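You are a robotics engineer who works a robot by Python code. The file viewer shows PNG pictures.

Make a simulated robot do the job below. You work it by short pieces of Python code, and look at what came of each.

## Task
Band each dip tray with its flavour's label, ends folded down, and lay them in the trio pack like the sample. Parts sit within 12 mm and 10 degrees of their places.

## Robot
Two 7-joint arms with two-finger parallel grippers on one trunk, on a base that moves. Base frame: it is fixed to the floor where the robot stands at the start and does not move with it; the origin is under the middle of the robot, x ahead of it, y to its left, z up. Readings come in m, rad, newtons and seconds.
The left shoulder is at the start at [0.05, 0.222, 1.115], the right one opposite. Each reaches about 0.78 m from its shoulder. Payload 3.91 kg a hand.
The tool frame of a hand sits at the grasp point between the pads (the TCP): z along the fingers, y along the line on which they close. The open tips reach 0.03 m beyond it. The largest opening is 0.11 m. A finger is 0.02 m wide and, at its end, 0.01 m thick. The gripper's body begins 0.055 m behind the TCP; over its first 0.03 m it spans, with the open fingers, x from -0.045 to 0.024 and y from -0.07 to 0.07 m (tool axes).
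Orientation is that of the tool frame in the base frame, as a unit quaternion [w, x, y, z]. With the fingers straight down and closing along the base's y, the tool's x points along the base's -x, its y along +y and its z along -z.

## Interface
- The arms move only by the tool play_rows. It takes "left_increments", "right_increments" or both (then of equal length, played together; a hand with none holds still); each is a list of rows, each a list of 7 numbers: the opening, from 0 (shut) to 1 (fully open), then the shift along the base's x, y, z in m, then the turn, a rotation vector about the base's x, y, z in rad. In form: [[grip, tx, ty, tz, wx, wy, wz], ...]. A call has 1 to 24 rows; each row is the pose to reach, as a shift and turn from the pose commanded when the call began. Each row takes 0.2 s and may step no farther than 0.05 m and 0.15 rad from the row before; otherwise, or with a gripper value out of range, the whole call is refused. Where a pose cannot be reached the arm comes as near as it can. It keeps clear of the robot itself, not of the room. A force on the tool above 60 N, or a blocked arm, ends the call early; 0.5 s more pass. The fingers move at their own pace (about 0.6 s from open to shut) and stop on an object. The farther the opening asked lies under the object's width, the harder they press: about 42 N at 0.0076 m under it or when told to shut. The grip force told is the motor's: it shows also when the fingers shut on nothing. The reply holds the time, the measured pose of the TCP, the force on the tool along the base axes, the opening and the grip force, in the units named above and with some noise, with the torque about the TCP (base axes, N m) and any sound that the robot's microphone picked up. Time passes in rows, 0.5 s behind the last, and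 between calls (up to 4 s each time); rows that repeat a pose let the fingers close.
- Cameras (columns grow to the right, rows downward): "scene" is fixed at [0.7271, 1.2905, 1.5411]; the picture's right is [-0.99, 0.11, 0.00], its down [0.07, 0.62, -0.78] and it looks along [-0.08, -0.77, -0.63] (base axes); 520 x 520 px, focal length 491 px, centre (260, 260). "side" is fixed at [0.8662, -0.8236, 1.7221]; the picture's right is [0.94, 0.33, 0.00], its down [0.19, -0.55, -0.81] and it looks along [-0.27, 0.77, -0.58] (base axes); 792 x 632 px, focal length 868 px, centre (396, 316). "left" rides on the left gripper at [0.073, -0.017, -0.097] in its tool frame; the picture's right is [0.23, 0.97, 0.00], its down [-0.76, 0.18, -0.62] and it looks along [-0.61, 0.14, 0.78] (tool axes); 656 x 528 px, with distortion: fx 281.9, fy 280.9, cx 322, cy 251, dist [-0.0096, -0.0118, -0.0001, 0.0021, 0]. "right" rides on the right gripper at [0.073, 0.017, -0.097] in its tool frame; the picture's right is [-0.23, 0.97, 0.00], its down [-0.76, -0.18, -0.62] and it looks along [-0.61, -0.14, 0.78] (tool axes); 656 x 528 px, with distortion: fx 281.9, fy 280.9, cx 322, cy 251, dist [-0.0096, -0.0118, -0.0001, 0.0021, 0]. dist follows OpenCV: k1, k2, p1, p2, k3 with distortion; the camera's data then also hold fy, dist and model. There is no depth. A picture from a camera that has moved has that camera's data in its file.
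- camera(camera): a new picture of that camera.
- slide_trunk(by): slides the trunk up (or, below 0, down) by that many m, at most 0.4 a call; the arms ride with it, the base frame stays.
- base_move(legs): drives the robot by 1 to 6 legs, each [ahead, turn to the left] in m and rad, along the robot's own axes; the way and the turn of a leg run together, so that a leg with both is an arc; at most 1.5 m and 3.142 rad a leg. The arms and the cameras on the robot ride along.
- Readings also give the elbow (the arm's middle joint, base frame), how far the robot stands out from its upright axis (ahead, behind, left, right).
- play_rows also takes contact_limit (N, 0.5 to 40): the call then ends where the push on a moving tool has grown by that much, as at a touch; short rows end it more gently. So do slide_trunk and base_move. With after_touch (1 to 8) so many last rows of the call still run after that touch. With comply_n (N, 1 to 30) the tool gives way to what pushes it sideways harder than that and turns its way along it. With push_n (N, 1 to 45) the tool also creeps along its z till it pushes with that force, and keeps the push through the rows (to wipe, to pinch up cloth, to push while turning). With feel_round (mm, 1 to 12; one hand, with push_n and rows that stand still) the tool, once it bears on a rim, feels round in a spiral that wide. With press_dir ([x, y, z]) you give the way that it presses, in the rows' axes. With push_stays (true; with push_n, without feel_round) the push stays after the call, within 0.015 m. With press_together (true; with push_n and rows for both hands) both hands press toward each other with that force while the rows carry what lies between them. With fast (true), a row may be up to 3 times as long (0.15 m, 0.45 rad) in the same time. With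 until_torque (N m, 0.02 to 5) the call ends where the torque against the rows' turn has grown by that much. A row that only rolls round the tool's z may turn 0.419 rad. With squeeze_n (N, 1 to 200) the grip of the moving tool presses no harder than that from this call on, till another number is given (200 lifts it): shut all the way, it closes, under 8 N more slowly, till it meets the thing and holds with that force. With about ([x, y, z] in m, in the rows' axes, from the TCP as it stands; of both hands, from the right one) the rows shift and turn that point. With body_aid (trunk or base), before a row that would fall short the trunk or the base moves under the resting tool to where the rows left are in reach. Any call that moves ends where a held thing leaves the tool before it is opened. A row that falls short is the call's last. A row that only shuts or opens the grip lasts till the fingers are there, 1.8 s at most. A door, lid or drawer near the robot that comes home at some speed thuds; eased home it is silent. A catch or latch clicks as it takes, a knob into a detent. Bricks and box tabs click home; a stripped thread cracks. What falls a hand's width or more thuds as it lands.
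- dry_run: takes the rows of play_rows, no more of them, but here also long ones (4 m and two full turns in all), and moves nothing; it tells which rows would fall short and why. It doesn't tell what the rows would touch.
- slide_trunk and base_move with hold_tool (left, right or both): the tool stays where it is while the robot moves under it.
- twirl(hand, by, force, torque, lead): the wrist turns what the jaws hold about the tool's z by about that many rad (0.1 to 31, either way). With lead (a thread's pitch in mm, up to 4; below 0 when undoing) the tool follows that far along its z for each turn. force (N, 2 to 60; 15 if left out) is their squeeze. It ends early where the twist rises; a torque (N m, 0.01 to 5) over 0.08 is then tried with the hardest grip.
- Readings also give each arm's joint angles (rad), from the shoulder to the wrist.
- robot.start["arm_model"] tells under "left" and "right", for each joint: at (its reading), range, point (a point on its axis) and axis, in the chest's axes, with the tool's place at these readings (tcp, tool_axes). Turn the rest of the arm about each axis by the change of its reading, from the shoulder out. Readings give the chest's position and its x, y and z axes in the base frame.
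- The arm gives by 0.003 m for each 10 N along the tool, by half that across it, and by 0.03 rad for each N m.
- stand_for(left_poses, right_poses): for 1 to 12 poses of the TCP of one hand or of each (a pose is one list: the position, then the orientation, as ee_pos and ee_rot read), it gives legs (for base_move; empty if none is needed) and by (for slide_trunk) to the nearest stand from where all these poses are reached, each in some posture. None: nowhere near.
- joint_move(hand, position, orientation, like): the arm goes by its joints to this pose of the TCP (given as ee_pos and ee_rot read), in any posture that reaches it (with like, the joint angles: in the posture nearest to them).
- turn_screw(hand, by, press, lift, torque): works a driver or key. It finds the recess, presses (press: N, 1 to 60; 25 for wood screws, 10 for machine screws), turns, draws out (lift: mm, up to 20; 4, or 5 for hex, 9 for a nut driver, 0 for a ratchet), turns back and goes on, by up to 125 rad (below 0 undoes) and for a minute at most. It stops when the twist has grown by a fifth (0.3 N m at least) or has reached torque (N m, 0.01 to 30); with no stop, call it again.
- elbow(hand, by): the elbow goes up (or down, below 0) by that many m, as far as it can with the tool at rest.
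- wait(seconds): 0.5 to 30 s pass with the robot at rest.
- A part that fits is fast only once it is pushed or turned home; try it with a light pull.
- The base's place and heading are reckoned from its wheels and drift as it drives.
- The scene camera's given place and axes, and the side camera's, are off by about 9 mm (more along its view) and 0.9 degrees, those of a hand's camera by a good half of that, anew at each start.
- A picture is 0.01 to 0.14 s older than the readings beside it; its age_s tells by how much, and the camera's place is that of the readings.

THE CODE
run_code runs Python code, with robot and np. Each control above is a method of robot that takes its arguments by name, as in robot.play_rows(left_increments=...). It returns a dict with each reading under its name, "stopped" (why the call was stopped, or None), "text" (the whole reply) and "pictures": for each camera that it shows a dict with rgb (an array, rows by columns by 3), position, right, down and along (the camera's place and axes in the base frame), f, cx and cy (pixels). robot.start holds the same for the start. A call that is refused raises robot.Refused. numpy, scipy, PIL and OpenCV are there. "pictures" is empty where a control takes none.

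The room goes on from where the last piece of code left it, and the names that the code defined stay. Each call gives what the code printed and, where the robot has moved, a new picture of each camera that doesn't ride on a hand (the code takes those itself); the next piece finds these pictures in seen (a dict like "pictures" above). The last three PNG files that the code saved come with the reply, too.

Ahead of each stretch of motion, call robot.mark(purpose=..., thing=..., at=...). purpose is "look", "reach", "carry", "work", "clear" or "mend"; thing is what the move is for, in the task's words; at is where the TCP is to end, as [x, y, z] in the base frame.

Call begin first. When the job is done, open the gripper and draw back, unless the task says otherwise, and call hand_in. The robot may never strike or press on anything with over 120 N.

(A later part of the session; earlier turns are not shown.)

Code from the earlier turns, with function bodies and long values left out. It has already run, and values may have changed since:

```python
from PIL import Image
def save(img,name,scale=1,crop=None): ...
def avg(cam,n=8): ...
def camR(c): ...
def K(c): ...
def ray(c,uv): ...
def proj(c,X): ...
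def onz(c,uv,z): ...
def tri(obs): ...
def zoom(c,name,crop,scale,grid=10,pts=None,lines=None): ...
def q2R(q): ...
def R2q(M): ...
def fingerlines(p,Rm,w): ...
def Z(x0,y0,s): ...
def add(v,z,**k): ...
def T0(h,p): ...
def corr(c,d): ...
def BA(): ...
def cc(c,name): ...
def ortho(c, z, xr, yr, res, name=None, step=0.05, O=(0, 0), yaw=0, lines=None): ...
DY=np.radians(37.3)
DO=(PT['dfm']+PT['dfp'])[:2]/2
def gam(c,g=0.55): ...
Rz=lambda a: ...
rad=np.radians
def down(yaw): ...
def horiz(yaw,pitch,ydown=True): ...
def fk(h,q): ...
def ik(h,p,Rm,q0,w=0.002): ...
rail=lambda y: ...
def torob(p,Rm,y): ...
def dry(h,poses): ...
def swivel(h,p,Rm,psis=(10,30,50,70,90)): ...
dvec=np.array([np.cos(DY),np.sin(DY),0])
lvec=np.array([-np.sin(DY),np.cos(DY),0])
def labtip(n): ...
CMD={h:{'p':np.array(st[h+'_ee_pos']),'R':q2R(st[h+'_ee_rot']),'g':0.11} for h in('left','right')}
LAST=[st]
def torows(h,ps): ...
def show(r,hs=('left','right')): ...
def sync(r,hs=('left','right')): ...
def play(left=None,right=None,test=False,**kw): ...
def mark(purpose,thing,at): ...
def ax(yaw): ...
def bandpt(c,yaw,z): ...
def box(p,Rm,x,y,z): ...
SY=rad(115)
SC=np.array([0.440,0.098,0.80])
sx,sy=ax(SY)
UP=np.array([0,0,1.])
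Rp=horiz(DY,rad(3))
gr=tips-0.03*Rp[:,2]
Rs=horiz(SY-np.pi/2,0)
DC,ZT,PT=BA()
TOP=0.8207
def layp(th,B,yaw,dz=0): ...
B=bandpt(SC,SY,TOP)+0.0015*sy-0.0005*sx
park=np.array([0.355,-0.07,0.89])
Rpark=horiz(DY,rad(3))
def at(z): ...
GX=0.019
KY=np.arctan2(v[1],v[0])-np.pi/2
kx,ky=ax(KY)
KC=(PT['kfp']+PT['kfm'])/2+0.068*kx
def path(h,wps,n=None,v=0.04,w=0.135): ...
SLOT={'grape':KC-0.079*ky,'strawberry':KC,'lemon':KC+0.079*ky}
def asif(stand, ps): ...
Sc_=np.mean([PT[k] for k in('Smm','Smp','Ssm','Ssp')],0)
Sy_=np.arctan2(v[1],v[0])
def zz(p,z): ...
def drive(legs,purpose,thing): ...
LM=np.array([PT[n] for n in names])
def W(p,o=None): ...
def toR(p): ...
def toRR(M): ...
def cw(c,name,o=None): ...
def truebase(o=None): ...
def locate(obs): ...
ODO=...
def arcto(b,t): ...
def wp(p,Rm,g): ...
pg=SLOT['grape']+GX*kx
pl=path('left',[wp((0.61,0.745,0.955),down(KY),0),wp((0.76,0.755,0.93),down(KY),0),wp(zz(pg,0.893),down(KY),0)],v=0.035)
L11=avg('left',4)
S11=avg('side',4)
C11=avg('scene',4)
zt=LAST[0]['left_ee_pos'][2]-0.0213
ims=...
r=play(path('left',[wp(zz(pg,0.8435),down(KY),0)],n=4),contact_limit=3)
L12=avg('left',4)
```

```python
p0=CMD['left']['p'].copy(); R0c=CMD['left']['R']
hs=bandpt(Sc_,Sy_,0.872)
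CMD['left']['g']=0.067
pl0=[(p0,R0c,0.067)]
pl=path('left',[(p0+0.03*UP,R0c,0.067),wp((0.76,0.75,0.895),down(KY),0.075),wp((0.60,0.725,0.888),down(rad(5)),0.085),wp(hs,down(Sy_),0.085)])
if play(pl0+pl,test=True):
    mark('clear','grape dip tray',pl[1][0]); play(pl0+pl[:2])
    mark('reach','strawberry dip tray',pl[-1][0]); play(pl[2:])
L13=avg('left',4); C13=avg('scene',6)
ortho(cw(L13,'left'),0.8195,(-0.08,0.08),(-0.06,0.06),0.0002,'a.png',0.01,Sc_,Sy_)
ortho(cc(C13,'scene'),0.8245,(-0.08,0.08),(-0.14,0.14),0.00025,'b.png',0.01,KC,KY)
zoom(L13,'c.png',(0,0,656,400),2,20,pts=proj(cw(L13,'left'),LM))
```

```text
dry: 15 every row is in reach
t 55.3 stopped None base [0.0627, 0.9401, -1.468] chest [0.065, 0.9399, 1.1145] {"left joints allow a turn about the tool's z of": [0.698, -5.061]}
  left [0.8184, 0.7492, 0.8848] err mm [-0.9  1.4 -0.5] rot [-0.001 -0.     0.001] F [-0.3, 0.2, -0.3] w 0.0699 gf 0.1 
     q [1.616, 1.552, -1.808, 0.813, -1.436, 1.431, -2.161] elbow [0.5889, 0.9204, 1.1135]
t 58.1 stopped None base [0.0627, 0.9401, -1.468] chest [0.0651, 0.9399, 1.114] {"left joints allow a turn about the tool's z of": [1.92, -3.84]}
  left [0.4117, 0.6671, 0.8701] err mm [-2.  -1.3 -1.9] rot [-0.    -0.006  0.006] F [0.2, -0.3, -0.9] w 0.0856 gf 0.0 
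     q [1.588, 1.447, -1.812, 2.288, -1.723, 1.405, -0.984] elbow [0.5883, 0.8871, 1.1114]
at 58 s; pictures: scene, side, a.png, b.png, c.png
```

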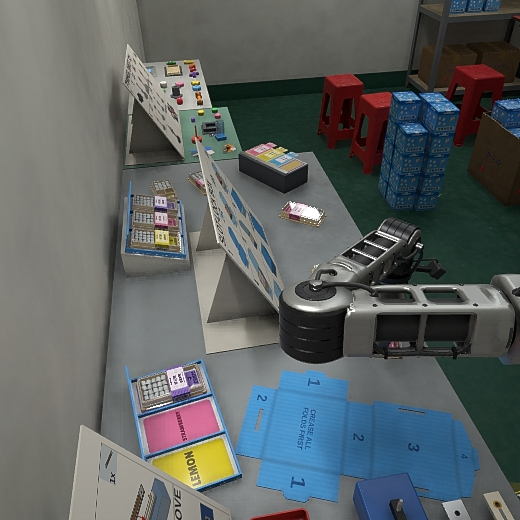

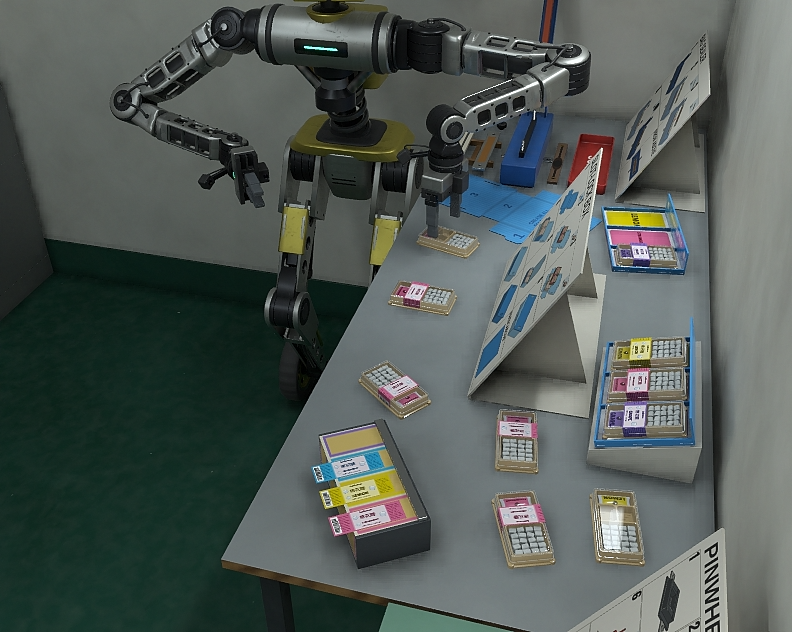

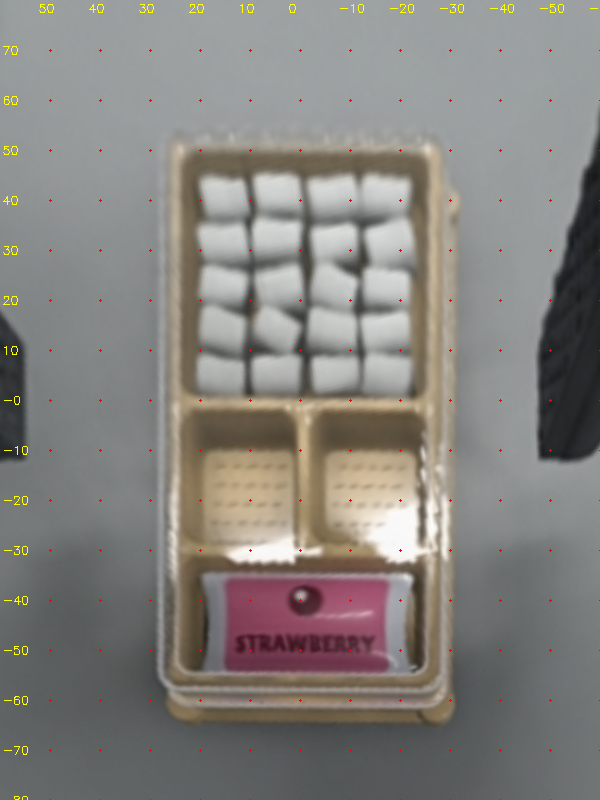

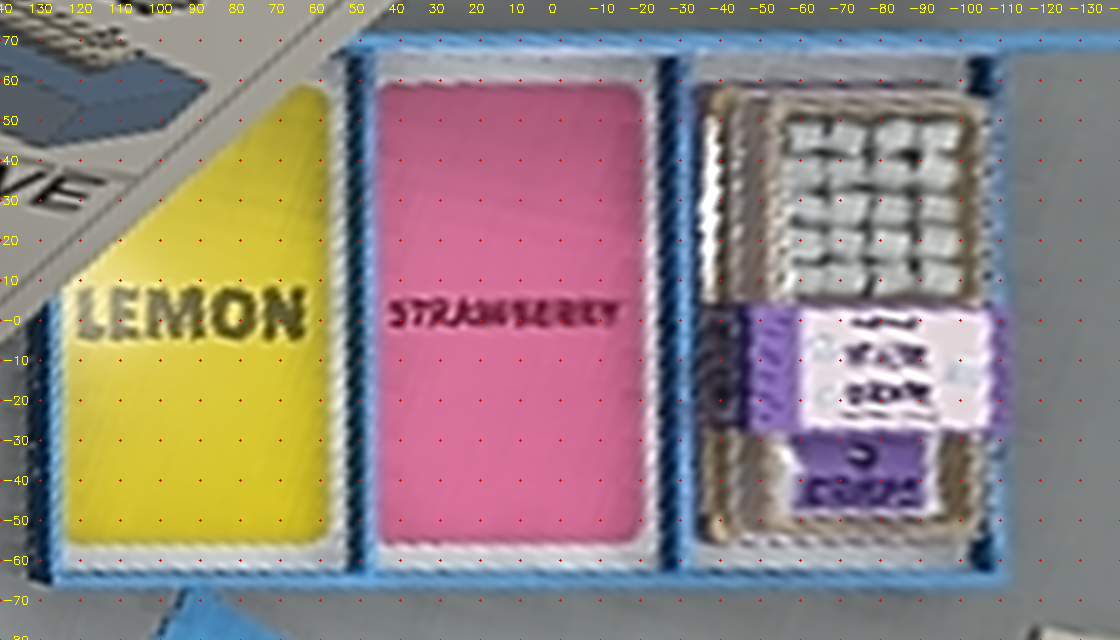

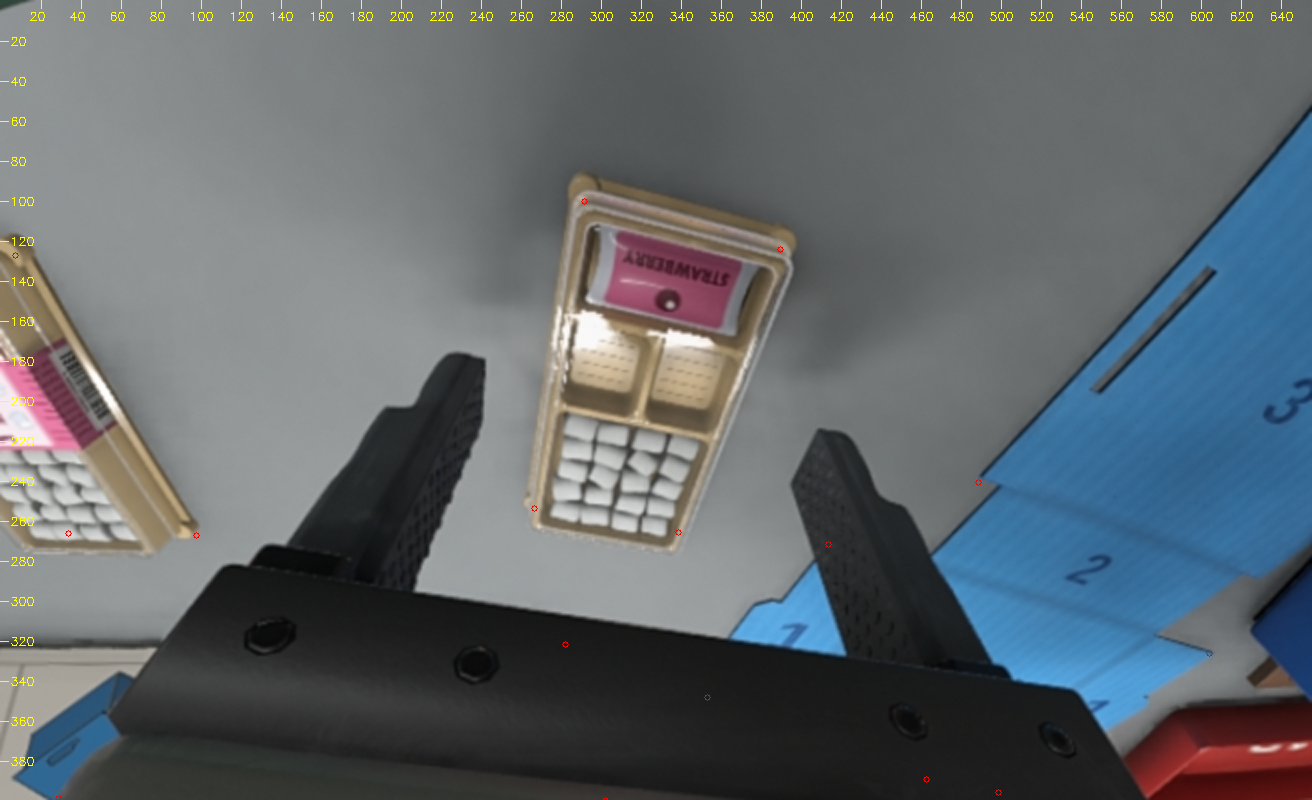

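```python
gs=bandpt(Sc_,Sy_,0.839)-0.001*ax(Sy_)[0]
mark('reach','strawberry dip tray',toR(gs))
pl=path('left',[wp(gs,down(Sy_),0.074)],n=3); pl+=[wp(gs,down(Sy_),0)]
r=play(pl); ZGS=r['left_ee_pos'][2]
def robpose(p,Rm,g):
    b=LAST[0]['robot x, y, heading']; return (Rz(b[2])@np.array(p)+[b[0],b[1],0],Rz(b[2])@Rm,g)
pl=path('left',[wp(gs+0.035*UP,down(Sy_),0),robpose((0.38,0.33,0.95),down(rad(95)),0)],v=0.035)
if 0.05<r['left_grip_width']<0.06 and play(pl,test=True):
    mark('carry','strawberry dip tray',pl[-1][0]); play(pl)
LT={'lemon':(PT['ytm']+PT['ytp'])/2,'strawberry':(PT['ptm']+PT['ptp'])/2}; print(LT)
def labelseq(k):
    Rp=horiz(DY,rad(5)); g=zz(LT[k]+0.013*dvec,0.8602)-0.03*Rp[:,2]; hp=zz(layp(rad(40),B,SY),0.92)
    return [(g-0.05*dvec+0.003*UP,Rp),(g,Rp),(g-0.02*dvec+0.06*UP,horiz(DY,0)),(hp,Rs),(layp(0,B,SY),Rs),(layp(0,B,SY)+0.03*sy,Rs),(park,Rpark)]
for stand in [(0,0,0),(0.02,-0.04,0),(0.03,-0.03,-0.15),(0.03,0.0,-0.3),(0.0,-0.06,0.05)]:
    for k in LT:
        print(stand,k,end=' '); play(right=asif(stand,labelseq(k)),test=True)
```

```text
t 60.2 stopped None base [0.0627, 0.9401, -1.468] chest [0.0651, 0.9399, 1.114] {"left joints allow a turn about the tool's z of": [1.92, -3.84]}
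  left [0.4104, 0.6688, 0.8374] err mm [-2.3  0.3 -1.6] rot [-0.    -0.006  0.006] F [0.9, -0.2, 0.3] w 0.0563 gf 9.7 
     q [1.508, 1.421, -1.854, 2.258, -1.806, 1.316, -0.967] elbow [0.5891, 0.8816, 1.1086]
dry: 5 every row is in reach
t 61.7 stopped None base [0.0627, 0.9401, -1.468] chest [0.0651, 0.94, 1.1144] {"left joints allow a turn about the tool's z of": [2.094, -3.665]}
  left [0.4283, 0.5975, 0.9489] err mm [-1.7  1.5 -1.1] rot [0.006 0.003 0.   ] F [-0.3, 0.3, -0.5] w 0.056 gf 15.7 
     q [1.782, 1.279, -1.733, 2.012, -1.492, 1.587, -0.759] elbow [0.58, 0.8407, 1.1326]
{'lemon': array([ 0.5082, -0.1121,  0.8604]), 'strawberry': array([ 0.5366, -0.15  ,  0.8609])}
(0, 0, 0) lemon dry: 7 every row is in reach
(0, 0, 0) strawberry dry: 7 every row is in reach
(0.02, -0.04, 0) lemon dry: 7 every row is in reach
(0.02, -0.04, 0) strawberry dry: 7 every row is in reach
(0.03, -0.03, -0.15) lemon dry: 7 every row is in reach
(0.03, -0.03, -0.15) strawberry dry: 7 every row is in reach
(0.03, 0.0, -0.3) lemon dry: 7 every row is in reach
(0.03, 0.0, -0.3) strawberry dry: 7 every row is in reach
(0.0, -0.06, 0.05) lemon dry: 7 every row is in reach
(0.0, -0.06, 0.05) strawberry dry: 7 every row is in reach
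at 62 s; pictures: scene, side
```

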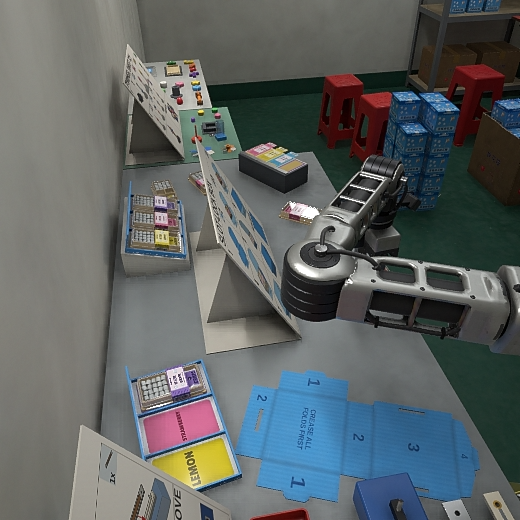

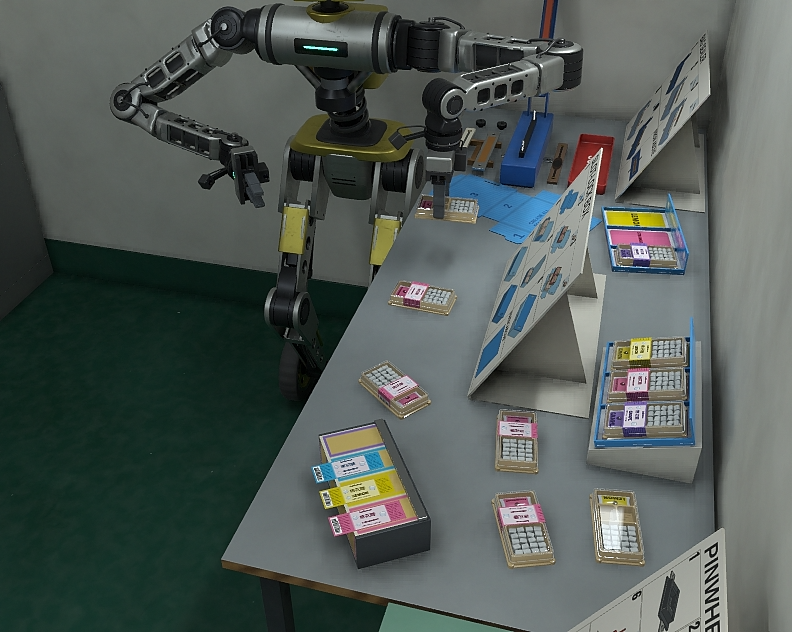

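```python
b=truebase(); l1=arcto(b,(0.12,-0.15)); print(b,l1)
r=drive([l1,[-0.17,-0.08-(b[2]+l1[1])]],'carry','strawberry dip tray'); sync(r)
L14=avg('left',4); R14=avg('right',4); S14=avg('side',4)
zoom(L14,'a.png',(0,0,656,400),2,20,pts=proj(cw(L14,'left'),LM))
zoom(R14,'b.png',(0,0,656,400),2,20,pts=proj(cw(R14,'right'),LM))
print(truebase())
```

```text
[ 0.1027  0.9483 -1.5056] [np.float64(1.098916900461766), np.float64(-0.0988801148050964)]
aim [ 0.014 -0.046 -0.042]
t 71.1 stopped None base [0.0279, -0.0442, -0.062] chest [0.027, -0.042, 1.1168] {}
  left [0.4279, 0.2586, 0.9485] err mm [ 0.3 -3.  -1.5] rot [-0.     0.008  0.   ] F [0.5, 0.1, -0.9] w 0.056 gf 15.9 
     q [1.778, 1.279, -1.731, 2.011, -1.496, 1.585, -0.752] elbow [0.2126, 0.4497, 1.1313]
  right [0.3765, -0.1349, 0.8897] err mm [-1.7 -2.8 -0.2] rot [ 0.     0.002 -0.004] F [-0.4, -1.5, -0.2] w 0.0161 gf 0.0 
     q [0.449, 0.981, -1.388, 2.332, -1.042, -0.716, 0.143] elbow [0.1269, -0.5057, 0.9548]
[ 0.0309 -0.034  -0.0996]
at 71 s; pictures: scene, side, a.png, b.png
```

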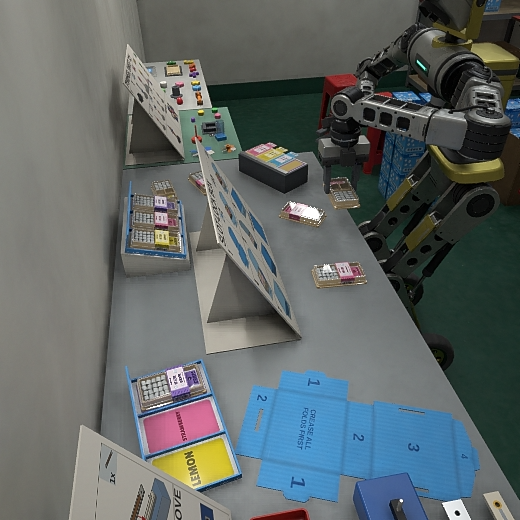

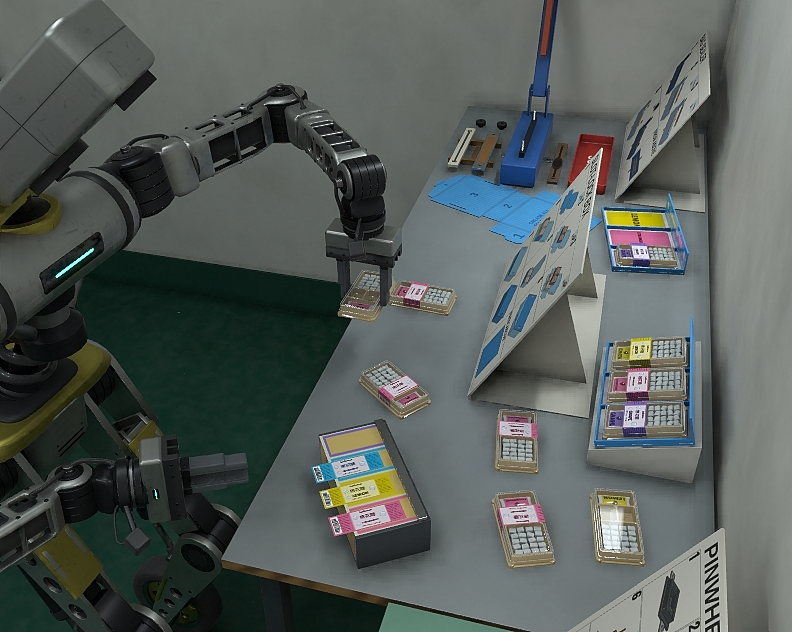

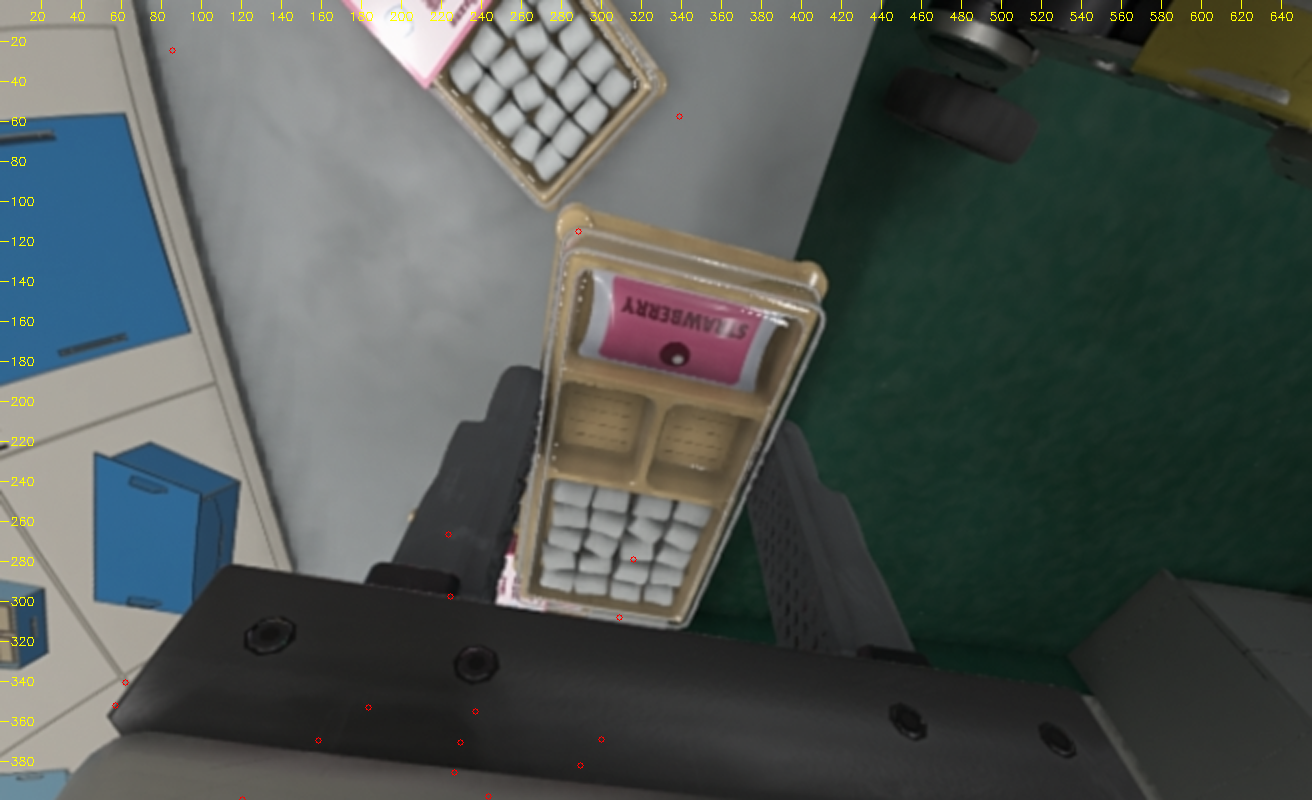

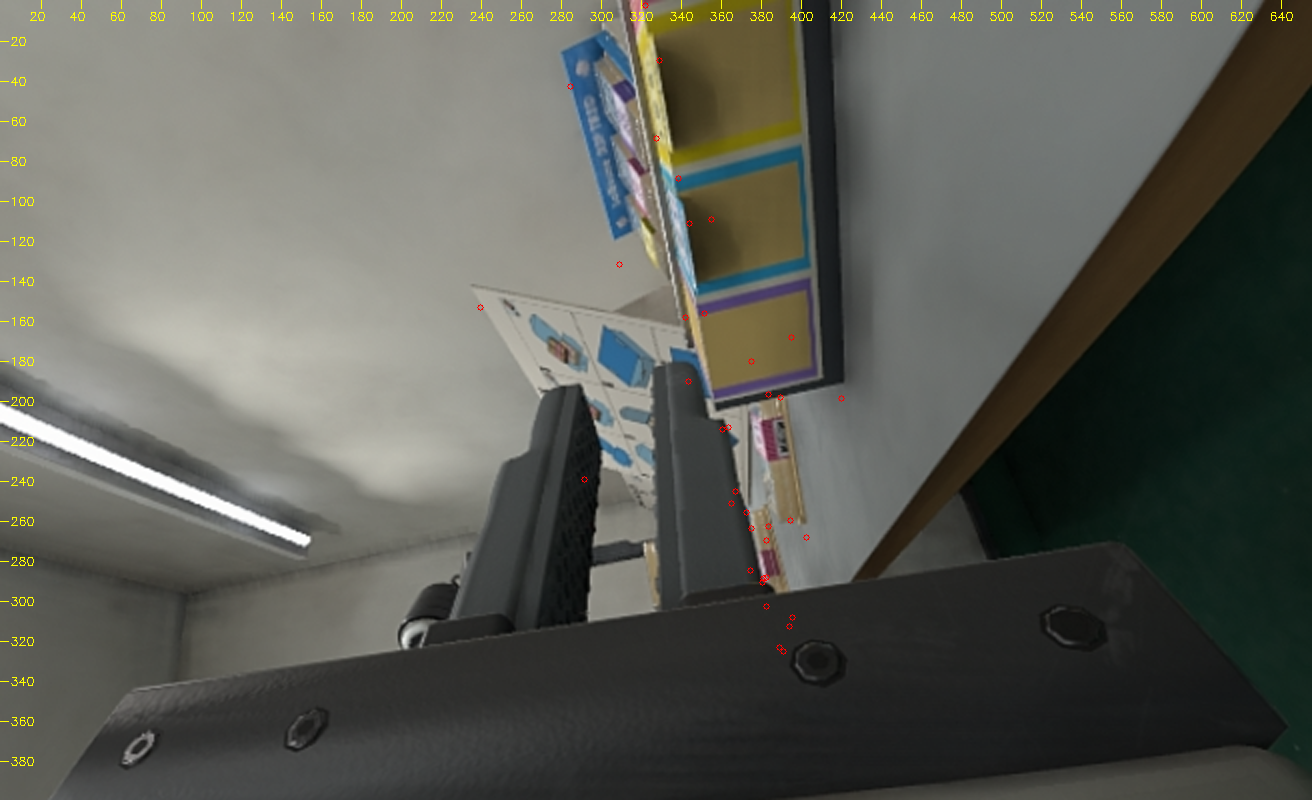

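```python
ODO=locate([(R14,'right',Z(0,0,2),dict(ctm=(471,285),mhp=(615,240),mhm=(562,52),dfp=(844,382))),(L14,'left',Z(0,0,2),dict(b1a=(655,85),b2mm=(415,518)))])
def overlay(S,name,crop,scale):
    r=LAST[0]; ls=[]
    for h in('left','right'): ls+=fingerlines(W(r[h+'_ee_pos']),Rz(ODO[2])@q2R(r[h+'_ee_rot']),r[h+'_grip_width'])[:-1]
    zoom(gam(S,0.65),name,crop,scale,lines=[proj(cc(S,'side'),l) for l in ls])
overlay(S14,'a.png',(170,420,290,510),7); overlay(S14,'b.png',(315,240,415,330),7)
```

```text
odo [0.0014 0.0012 0.0018] res [ 0.1  0.7 -0.8  0.4 -0.3  0.9 -1.3  0.8 -0.1 -0.4 -0.6 -1.1] true base [ 0.0294 -0.0429 -0.0602] -3.4508589565600127
at 71 s; pictures: a.png, b.png
```

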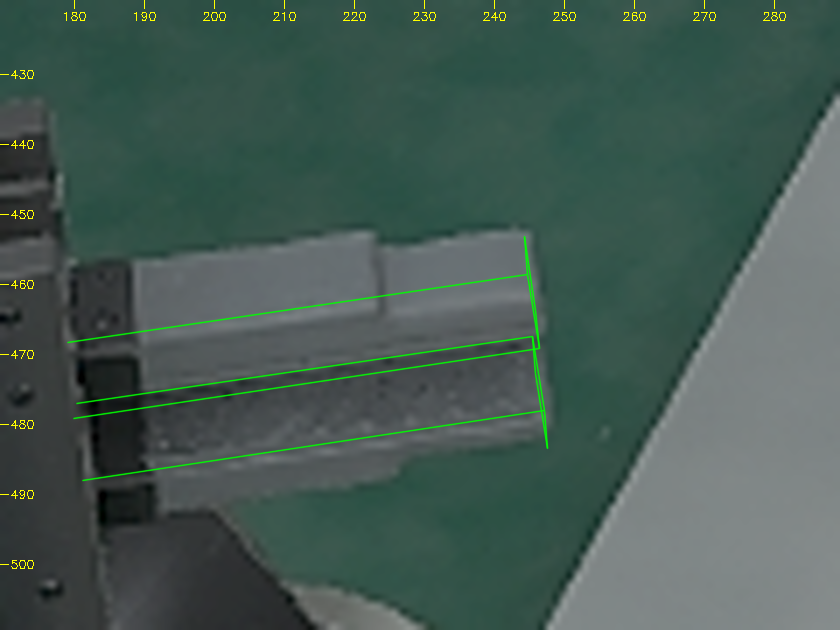

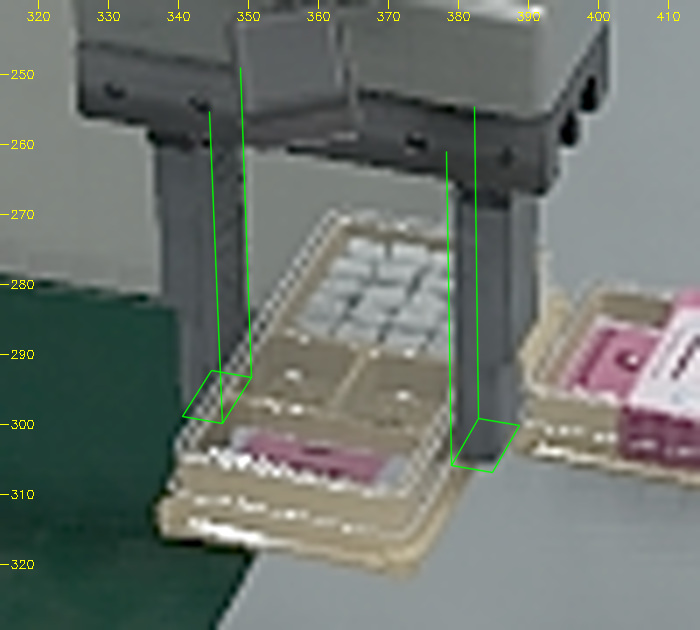

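```python
ODO[:2]+=[0.0008,0.0008]
def stage1(k,zg,Rl=None):
    global Rp,gr
    Rl=down(SY) if Rl is None else Rl
    sp=bandpt(SC,SY,zg+0.0006)
    pl=path('left',[wp(sp+0.06*UP+0.03*sx,Rl,0),wp(sp+0.03*UP,Rl,0),wp(sp+0.004*UP,Rl,0)],v=0.035)+[wp(sp,Rl,0)]
    Rp=horiz(DY,rad(5)); gr=zz(LT[k]+0.0125*dvec,0.8603)-0.03*Rp[:,2]
    pr=path('right',[wp(gr-0.055*dvec+0.01*UP,Rp,0.016),wp(gr-0.03*dvec,Rp,0.016)],n=len(pl))
    if play(pl,pr,test=True):
        mark('carry',k+' dip tray',pl[-1][0]); play(pl,pr)
stage1('strawberry',ZGS)
R15=avg('right',4); S15=avg('side',4)
overlay(S15,'a.png',(240,460,400,590),7); zoom(R15,'b.png',(220,80,420,300),5,10,pts=proj(cw(R15,'right'),LM))
```

```text
dry: 10 every row is in reach
t 73.6 stopped None base [0.0278, -0.0442, -0.062] chest [0.0267, -0.0422, 1.1172] {"left joints allow a turn about the tool's z of": [3.142, -2.793], "right joints allow a turn about the tool's z of": [5.585, -3.84]}
  left [0.4416, 0.0847, 0.8386] err mm [-1.4  0.4  0.6] rot [ 0.002 -0.001  0.   ] F [0.2, 0.5, 2.4] w 0.056 gf 16.0 
     q [1.522, 0.723, -1.81, 1.901, -1.698, 1.328, 0.126] elbow [0.3384, 0.3432, 1.0991]
  right [0.4969, -0.1805, 0.8634] err mm [0.5 1.2 0.5] rot [ 0.002 -0.     0.001] F [-0.4, -0.8, -0.5] w 0.0161 gf 0.1 
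     q [0.604, 0.937, -1.227, 1.911, -1.237, -0.29, 0.607] elbow [0.1633, -0.5048, 0.9595]
at 74 s; pictures: scene, side, a.png, b.png
```

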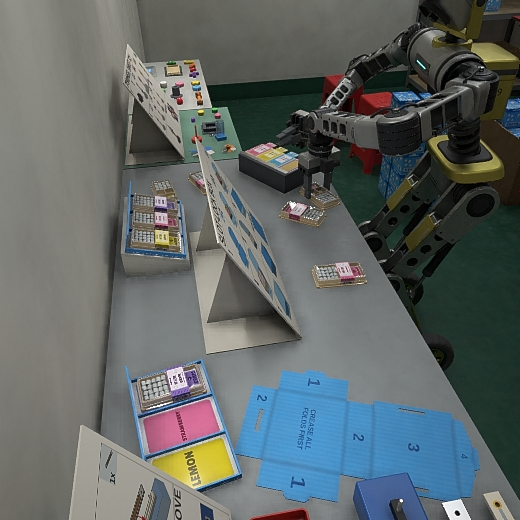

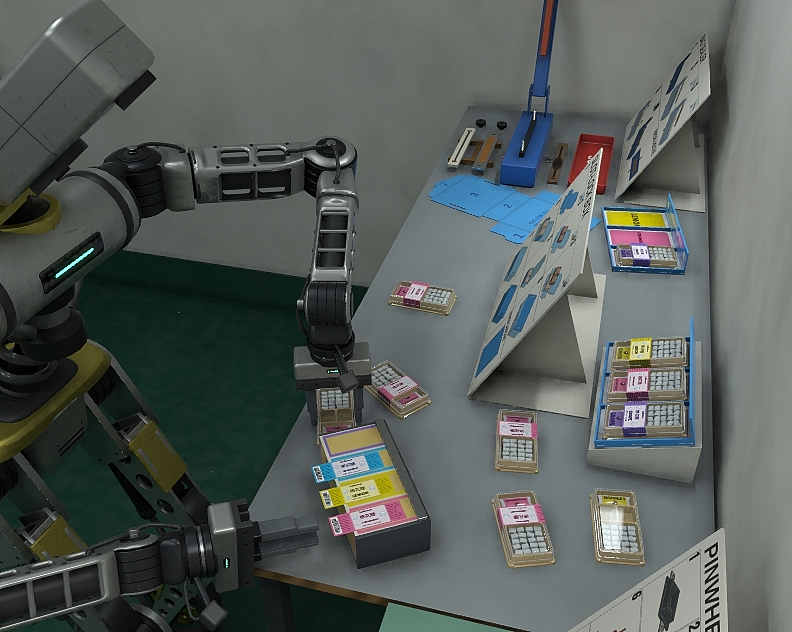

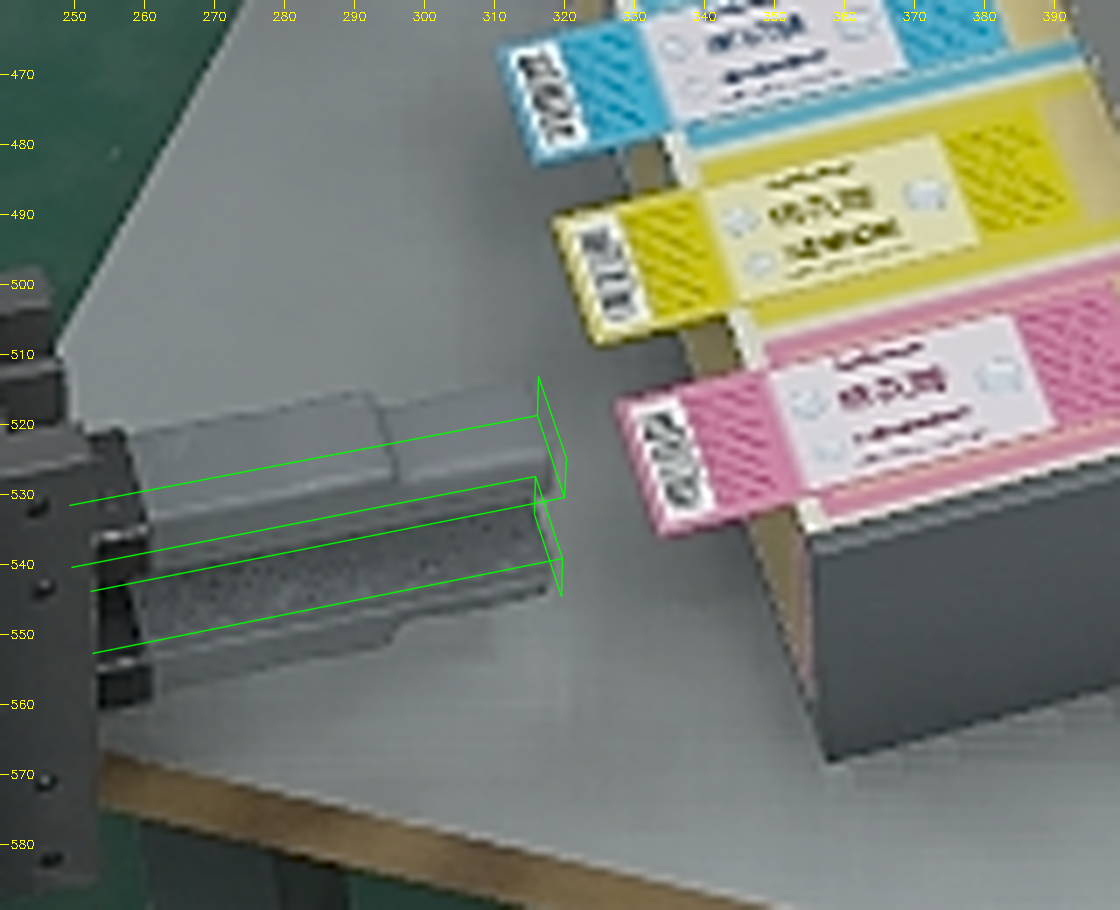

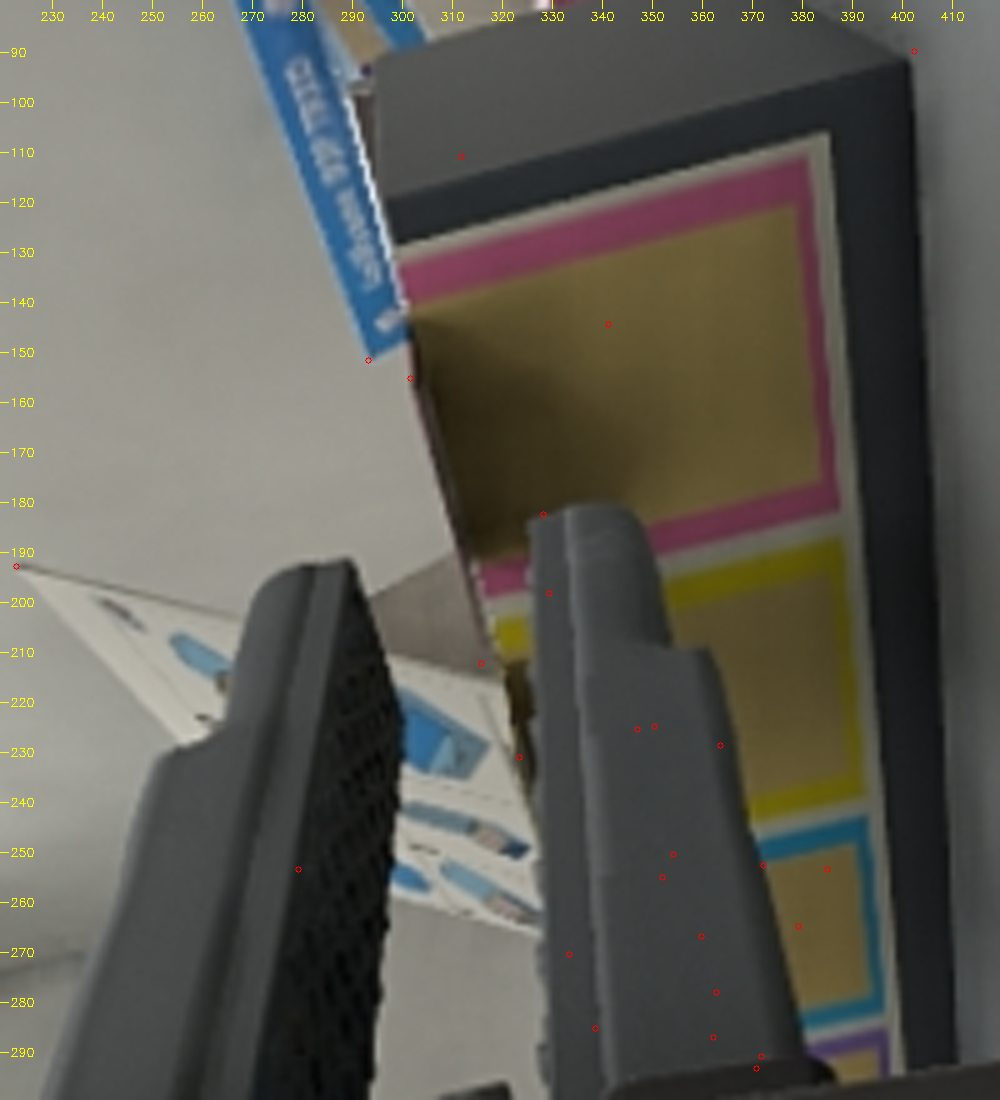

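```python
def stage2(k,dg):
    global gr
    p0=CMD['left']['p'].copy(); Rl=CMD['left']['R']; CMD['left']['g']=0.07
    pl=[(p0,Rl,0.07)]+path('left',[(p0+0.035*UP,Rl,0.07),(zz(p0,0.985),Rl,0.0)],n=6)
    gr=gr+dg
    pr=path('right',[wp(gr,Rp,0.016)],n=5)
    if play(pl,pr,test=True):
        mark('reach',k+' label',pr[-1][0]); play(pl,pr)
    Rr=avg('right',3); zoom(Rr,'b.png',(220,80,420,300),4,10)
    Ss=avg('side',4); ortho(cc(Ss,'side'),0.8602,(-0.06,0.08),(-0.11,0.05),0.0002,'a.png',0.01,DO,DY)
stage2('strawberry',0.001*dvec)
```

```text
dry: 7 every row is in reach
t 76.1 stopped None base [0.0278, -0.0442, -0.062] chest [0.0268, -0.042, 1.1168] {"left joints allow a turn about the tool's z of": [2.967, -2.967], "right joints allow a turn about the tool's z of": [5.585, -4.014]}
  left [0.4438, 0.0835, 0.9846] err mm [ 0.8 -0.8 -0.4] rot [ 0.001 -0.006  0.   ] F [-0.3, -0.1, -0.1] w 0.0274 gf 0.0 
     q [1.791, 0.745, -1.641, 1.923, -1.396, 1.59, 0.101] elbow [0.3292, 0.3506, 1.1677]
  right [0.5216, -0.1628, 0.8635] err mm [0.5 0.1 0.6] rot [ 0.002 -0.     0.001] F [-0.1, 0.1, -0.3] w 0.0161 gf 0.0 
     q [0.684, 0.85, -1.269, 1.834, -1.122, -0.284, 0.513] elbow [0.1858, -0.4831, 0.9549]
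at 77 s; pictures: scene, side, b.png, a.png
```

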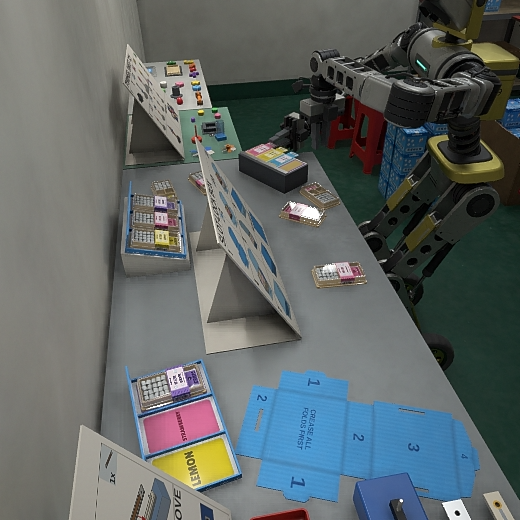

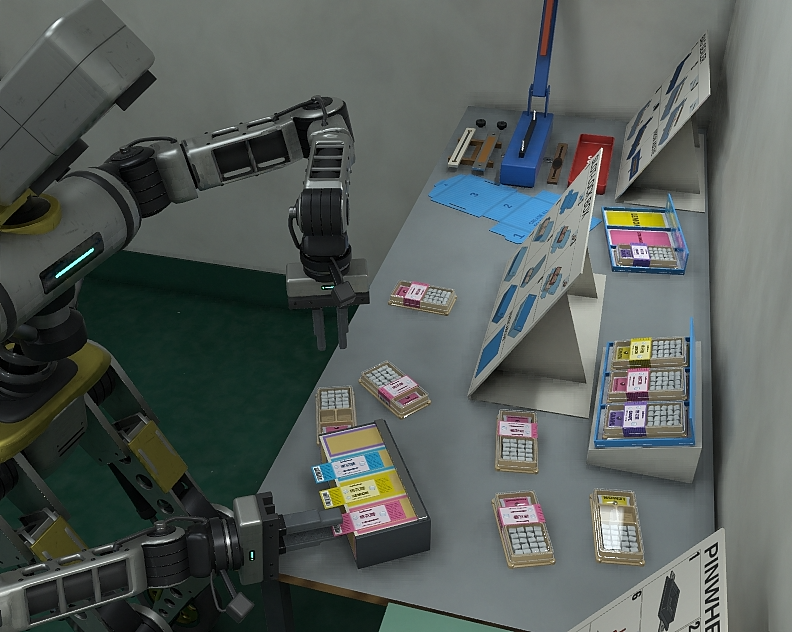

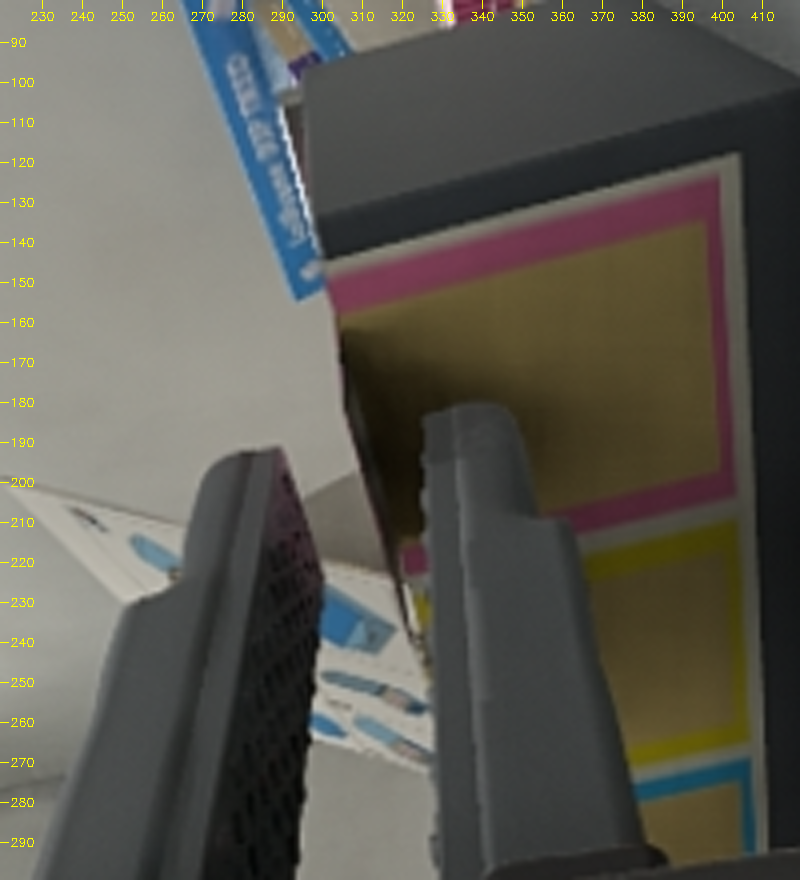

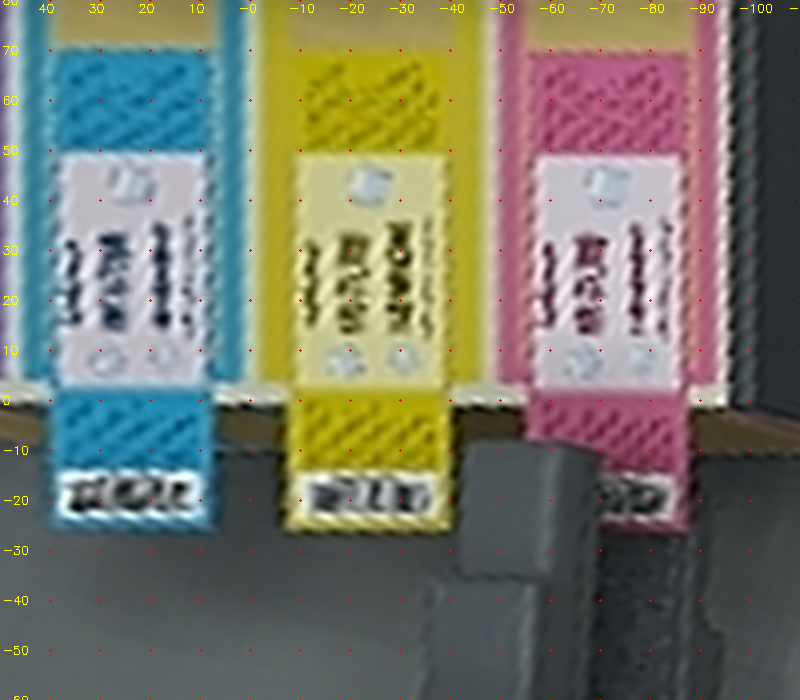

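```python
def stage3(k):
    global B
    B=bandpt(SC,SY,TOP)
    hp=zz(layp(rad(40),B,SY),0.90)
    pr0=[wp(gr,Rp,0),wp(gr+0.004*UP-0.001*dvec,Rp,0)]
    sv=dict(CMD['right']); CMD['right']['p'],CMD['right']['R'],CMD['right']['g']=pr0[-1]
    pr=path('right',[wp(gr+0.03*UP-0.01*dvec,horiz(DY,rad(2)),0),wp(gr+0.068*UP-0.025*dvec+0.012*lvec,horiz(DY,0),0),wp(zz(hp-0.07*lvec-0.02*dvec,0.93),horiz(rad(31),0),0),wp(hp,Rs,0)],v=0.022)
    CMD['right']=sv
    if play(right=pr0+pr,test=True):
        mark('work',k+' label',pr0[-1][0]); play(right=pr0[:1])
        mark('carry',k+' label',pr[-1][0]); play(right=pr0[1:]+pr)
stage3('strawberry')
R16=avg('right',4); S16=avg('side',4); L16=avg('left',4)
zoom(R16,'a.png',(270,60,530,300),4,10); zoom(gam(S16,0.7),'b.png',(240,340,390,460),8); zoom(L16,'c.png',(250,40,450,220),6,10)
```

```text
dry: 19 every row is in reach
t 77.9 stopped None base [0.0278, -0.0442, -0.062] chest [0.0268, -0.042, 1.1168] {'left_mean force': [-0.07, 0.1, 0.14], 'right_mean force': [0.15, -0.03, 0.39], "right joints allow a turn about the tool's z of": [5.585, -4.014]}
  right [0.5215, -0.1629, 0.8633] err mm [0.4 0.  0.4] rot [ 0.002 -0.     0.001] F [-0.4, 0.2, -0.2] w 0.0 gf 37.9 
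     q [0.682, 0.85, -1.267, 1.834, -1.126, -0.284, 0.515] elbow [0.1879, -0.4858, 0.9544]
t 82.0 stopped None base [0.0278, -0.0442, -0.062] chest [0.0268, -0.0421, 1.1168] {"right joints allow a turn about the tool's z of": [1.92, -3.84]}
  right [0.3979, 0.064, 0.8993] err mm [ 0.2  0.7 -0.7] rot [ 0.001 -0.001  0.004] F [0.3, 0.4, -0.1] w 0.0 gf 38.4 
     q [0.618, 0.157, -1.588, 1.922, -0.89, -1.199, -0.157] elbow [0.2327, -0.303, 0.8739]
at 82 s; pictures: scene, side, a.png, b.png, c.png
```

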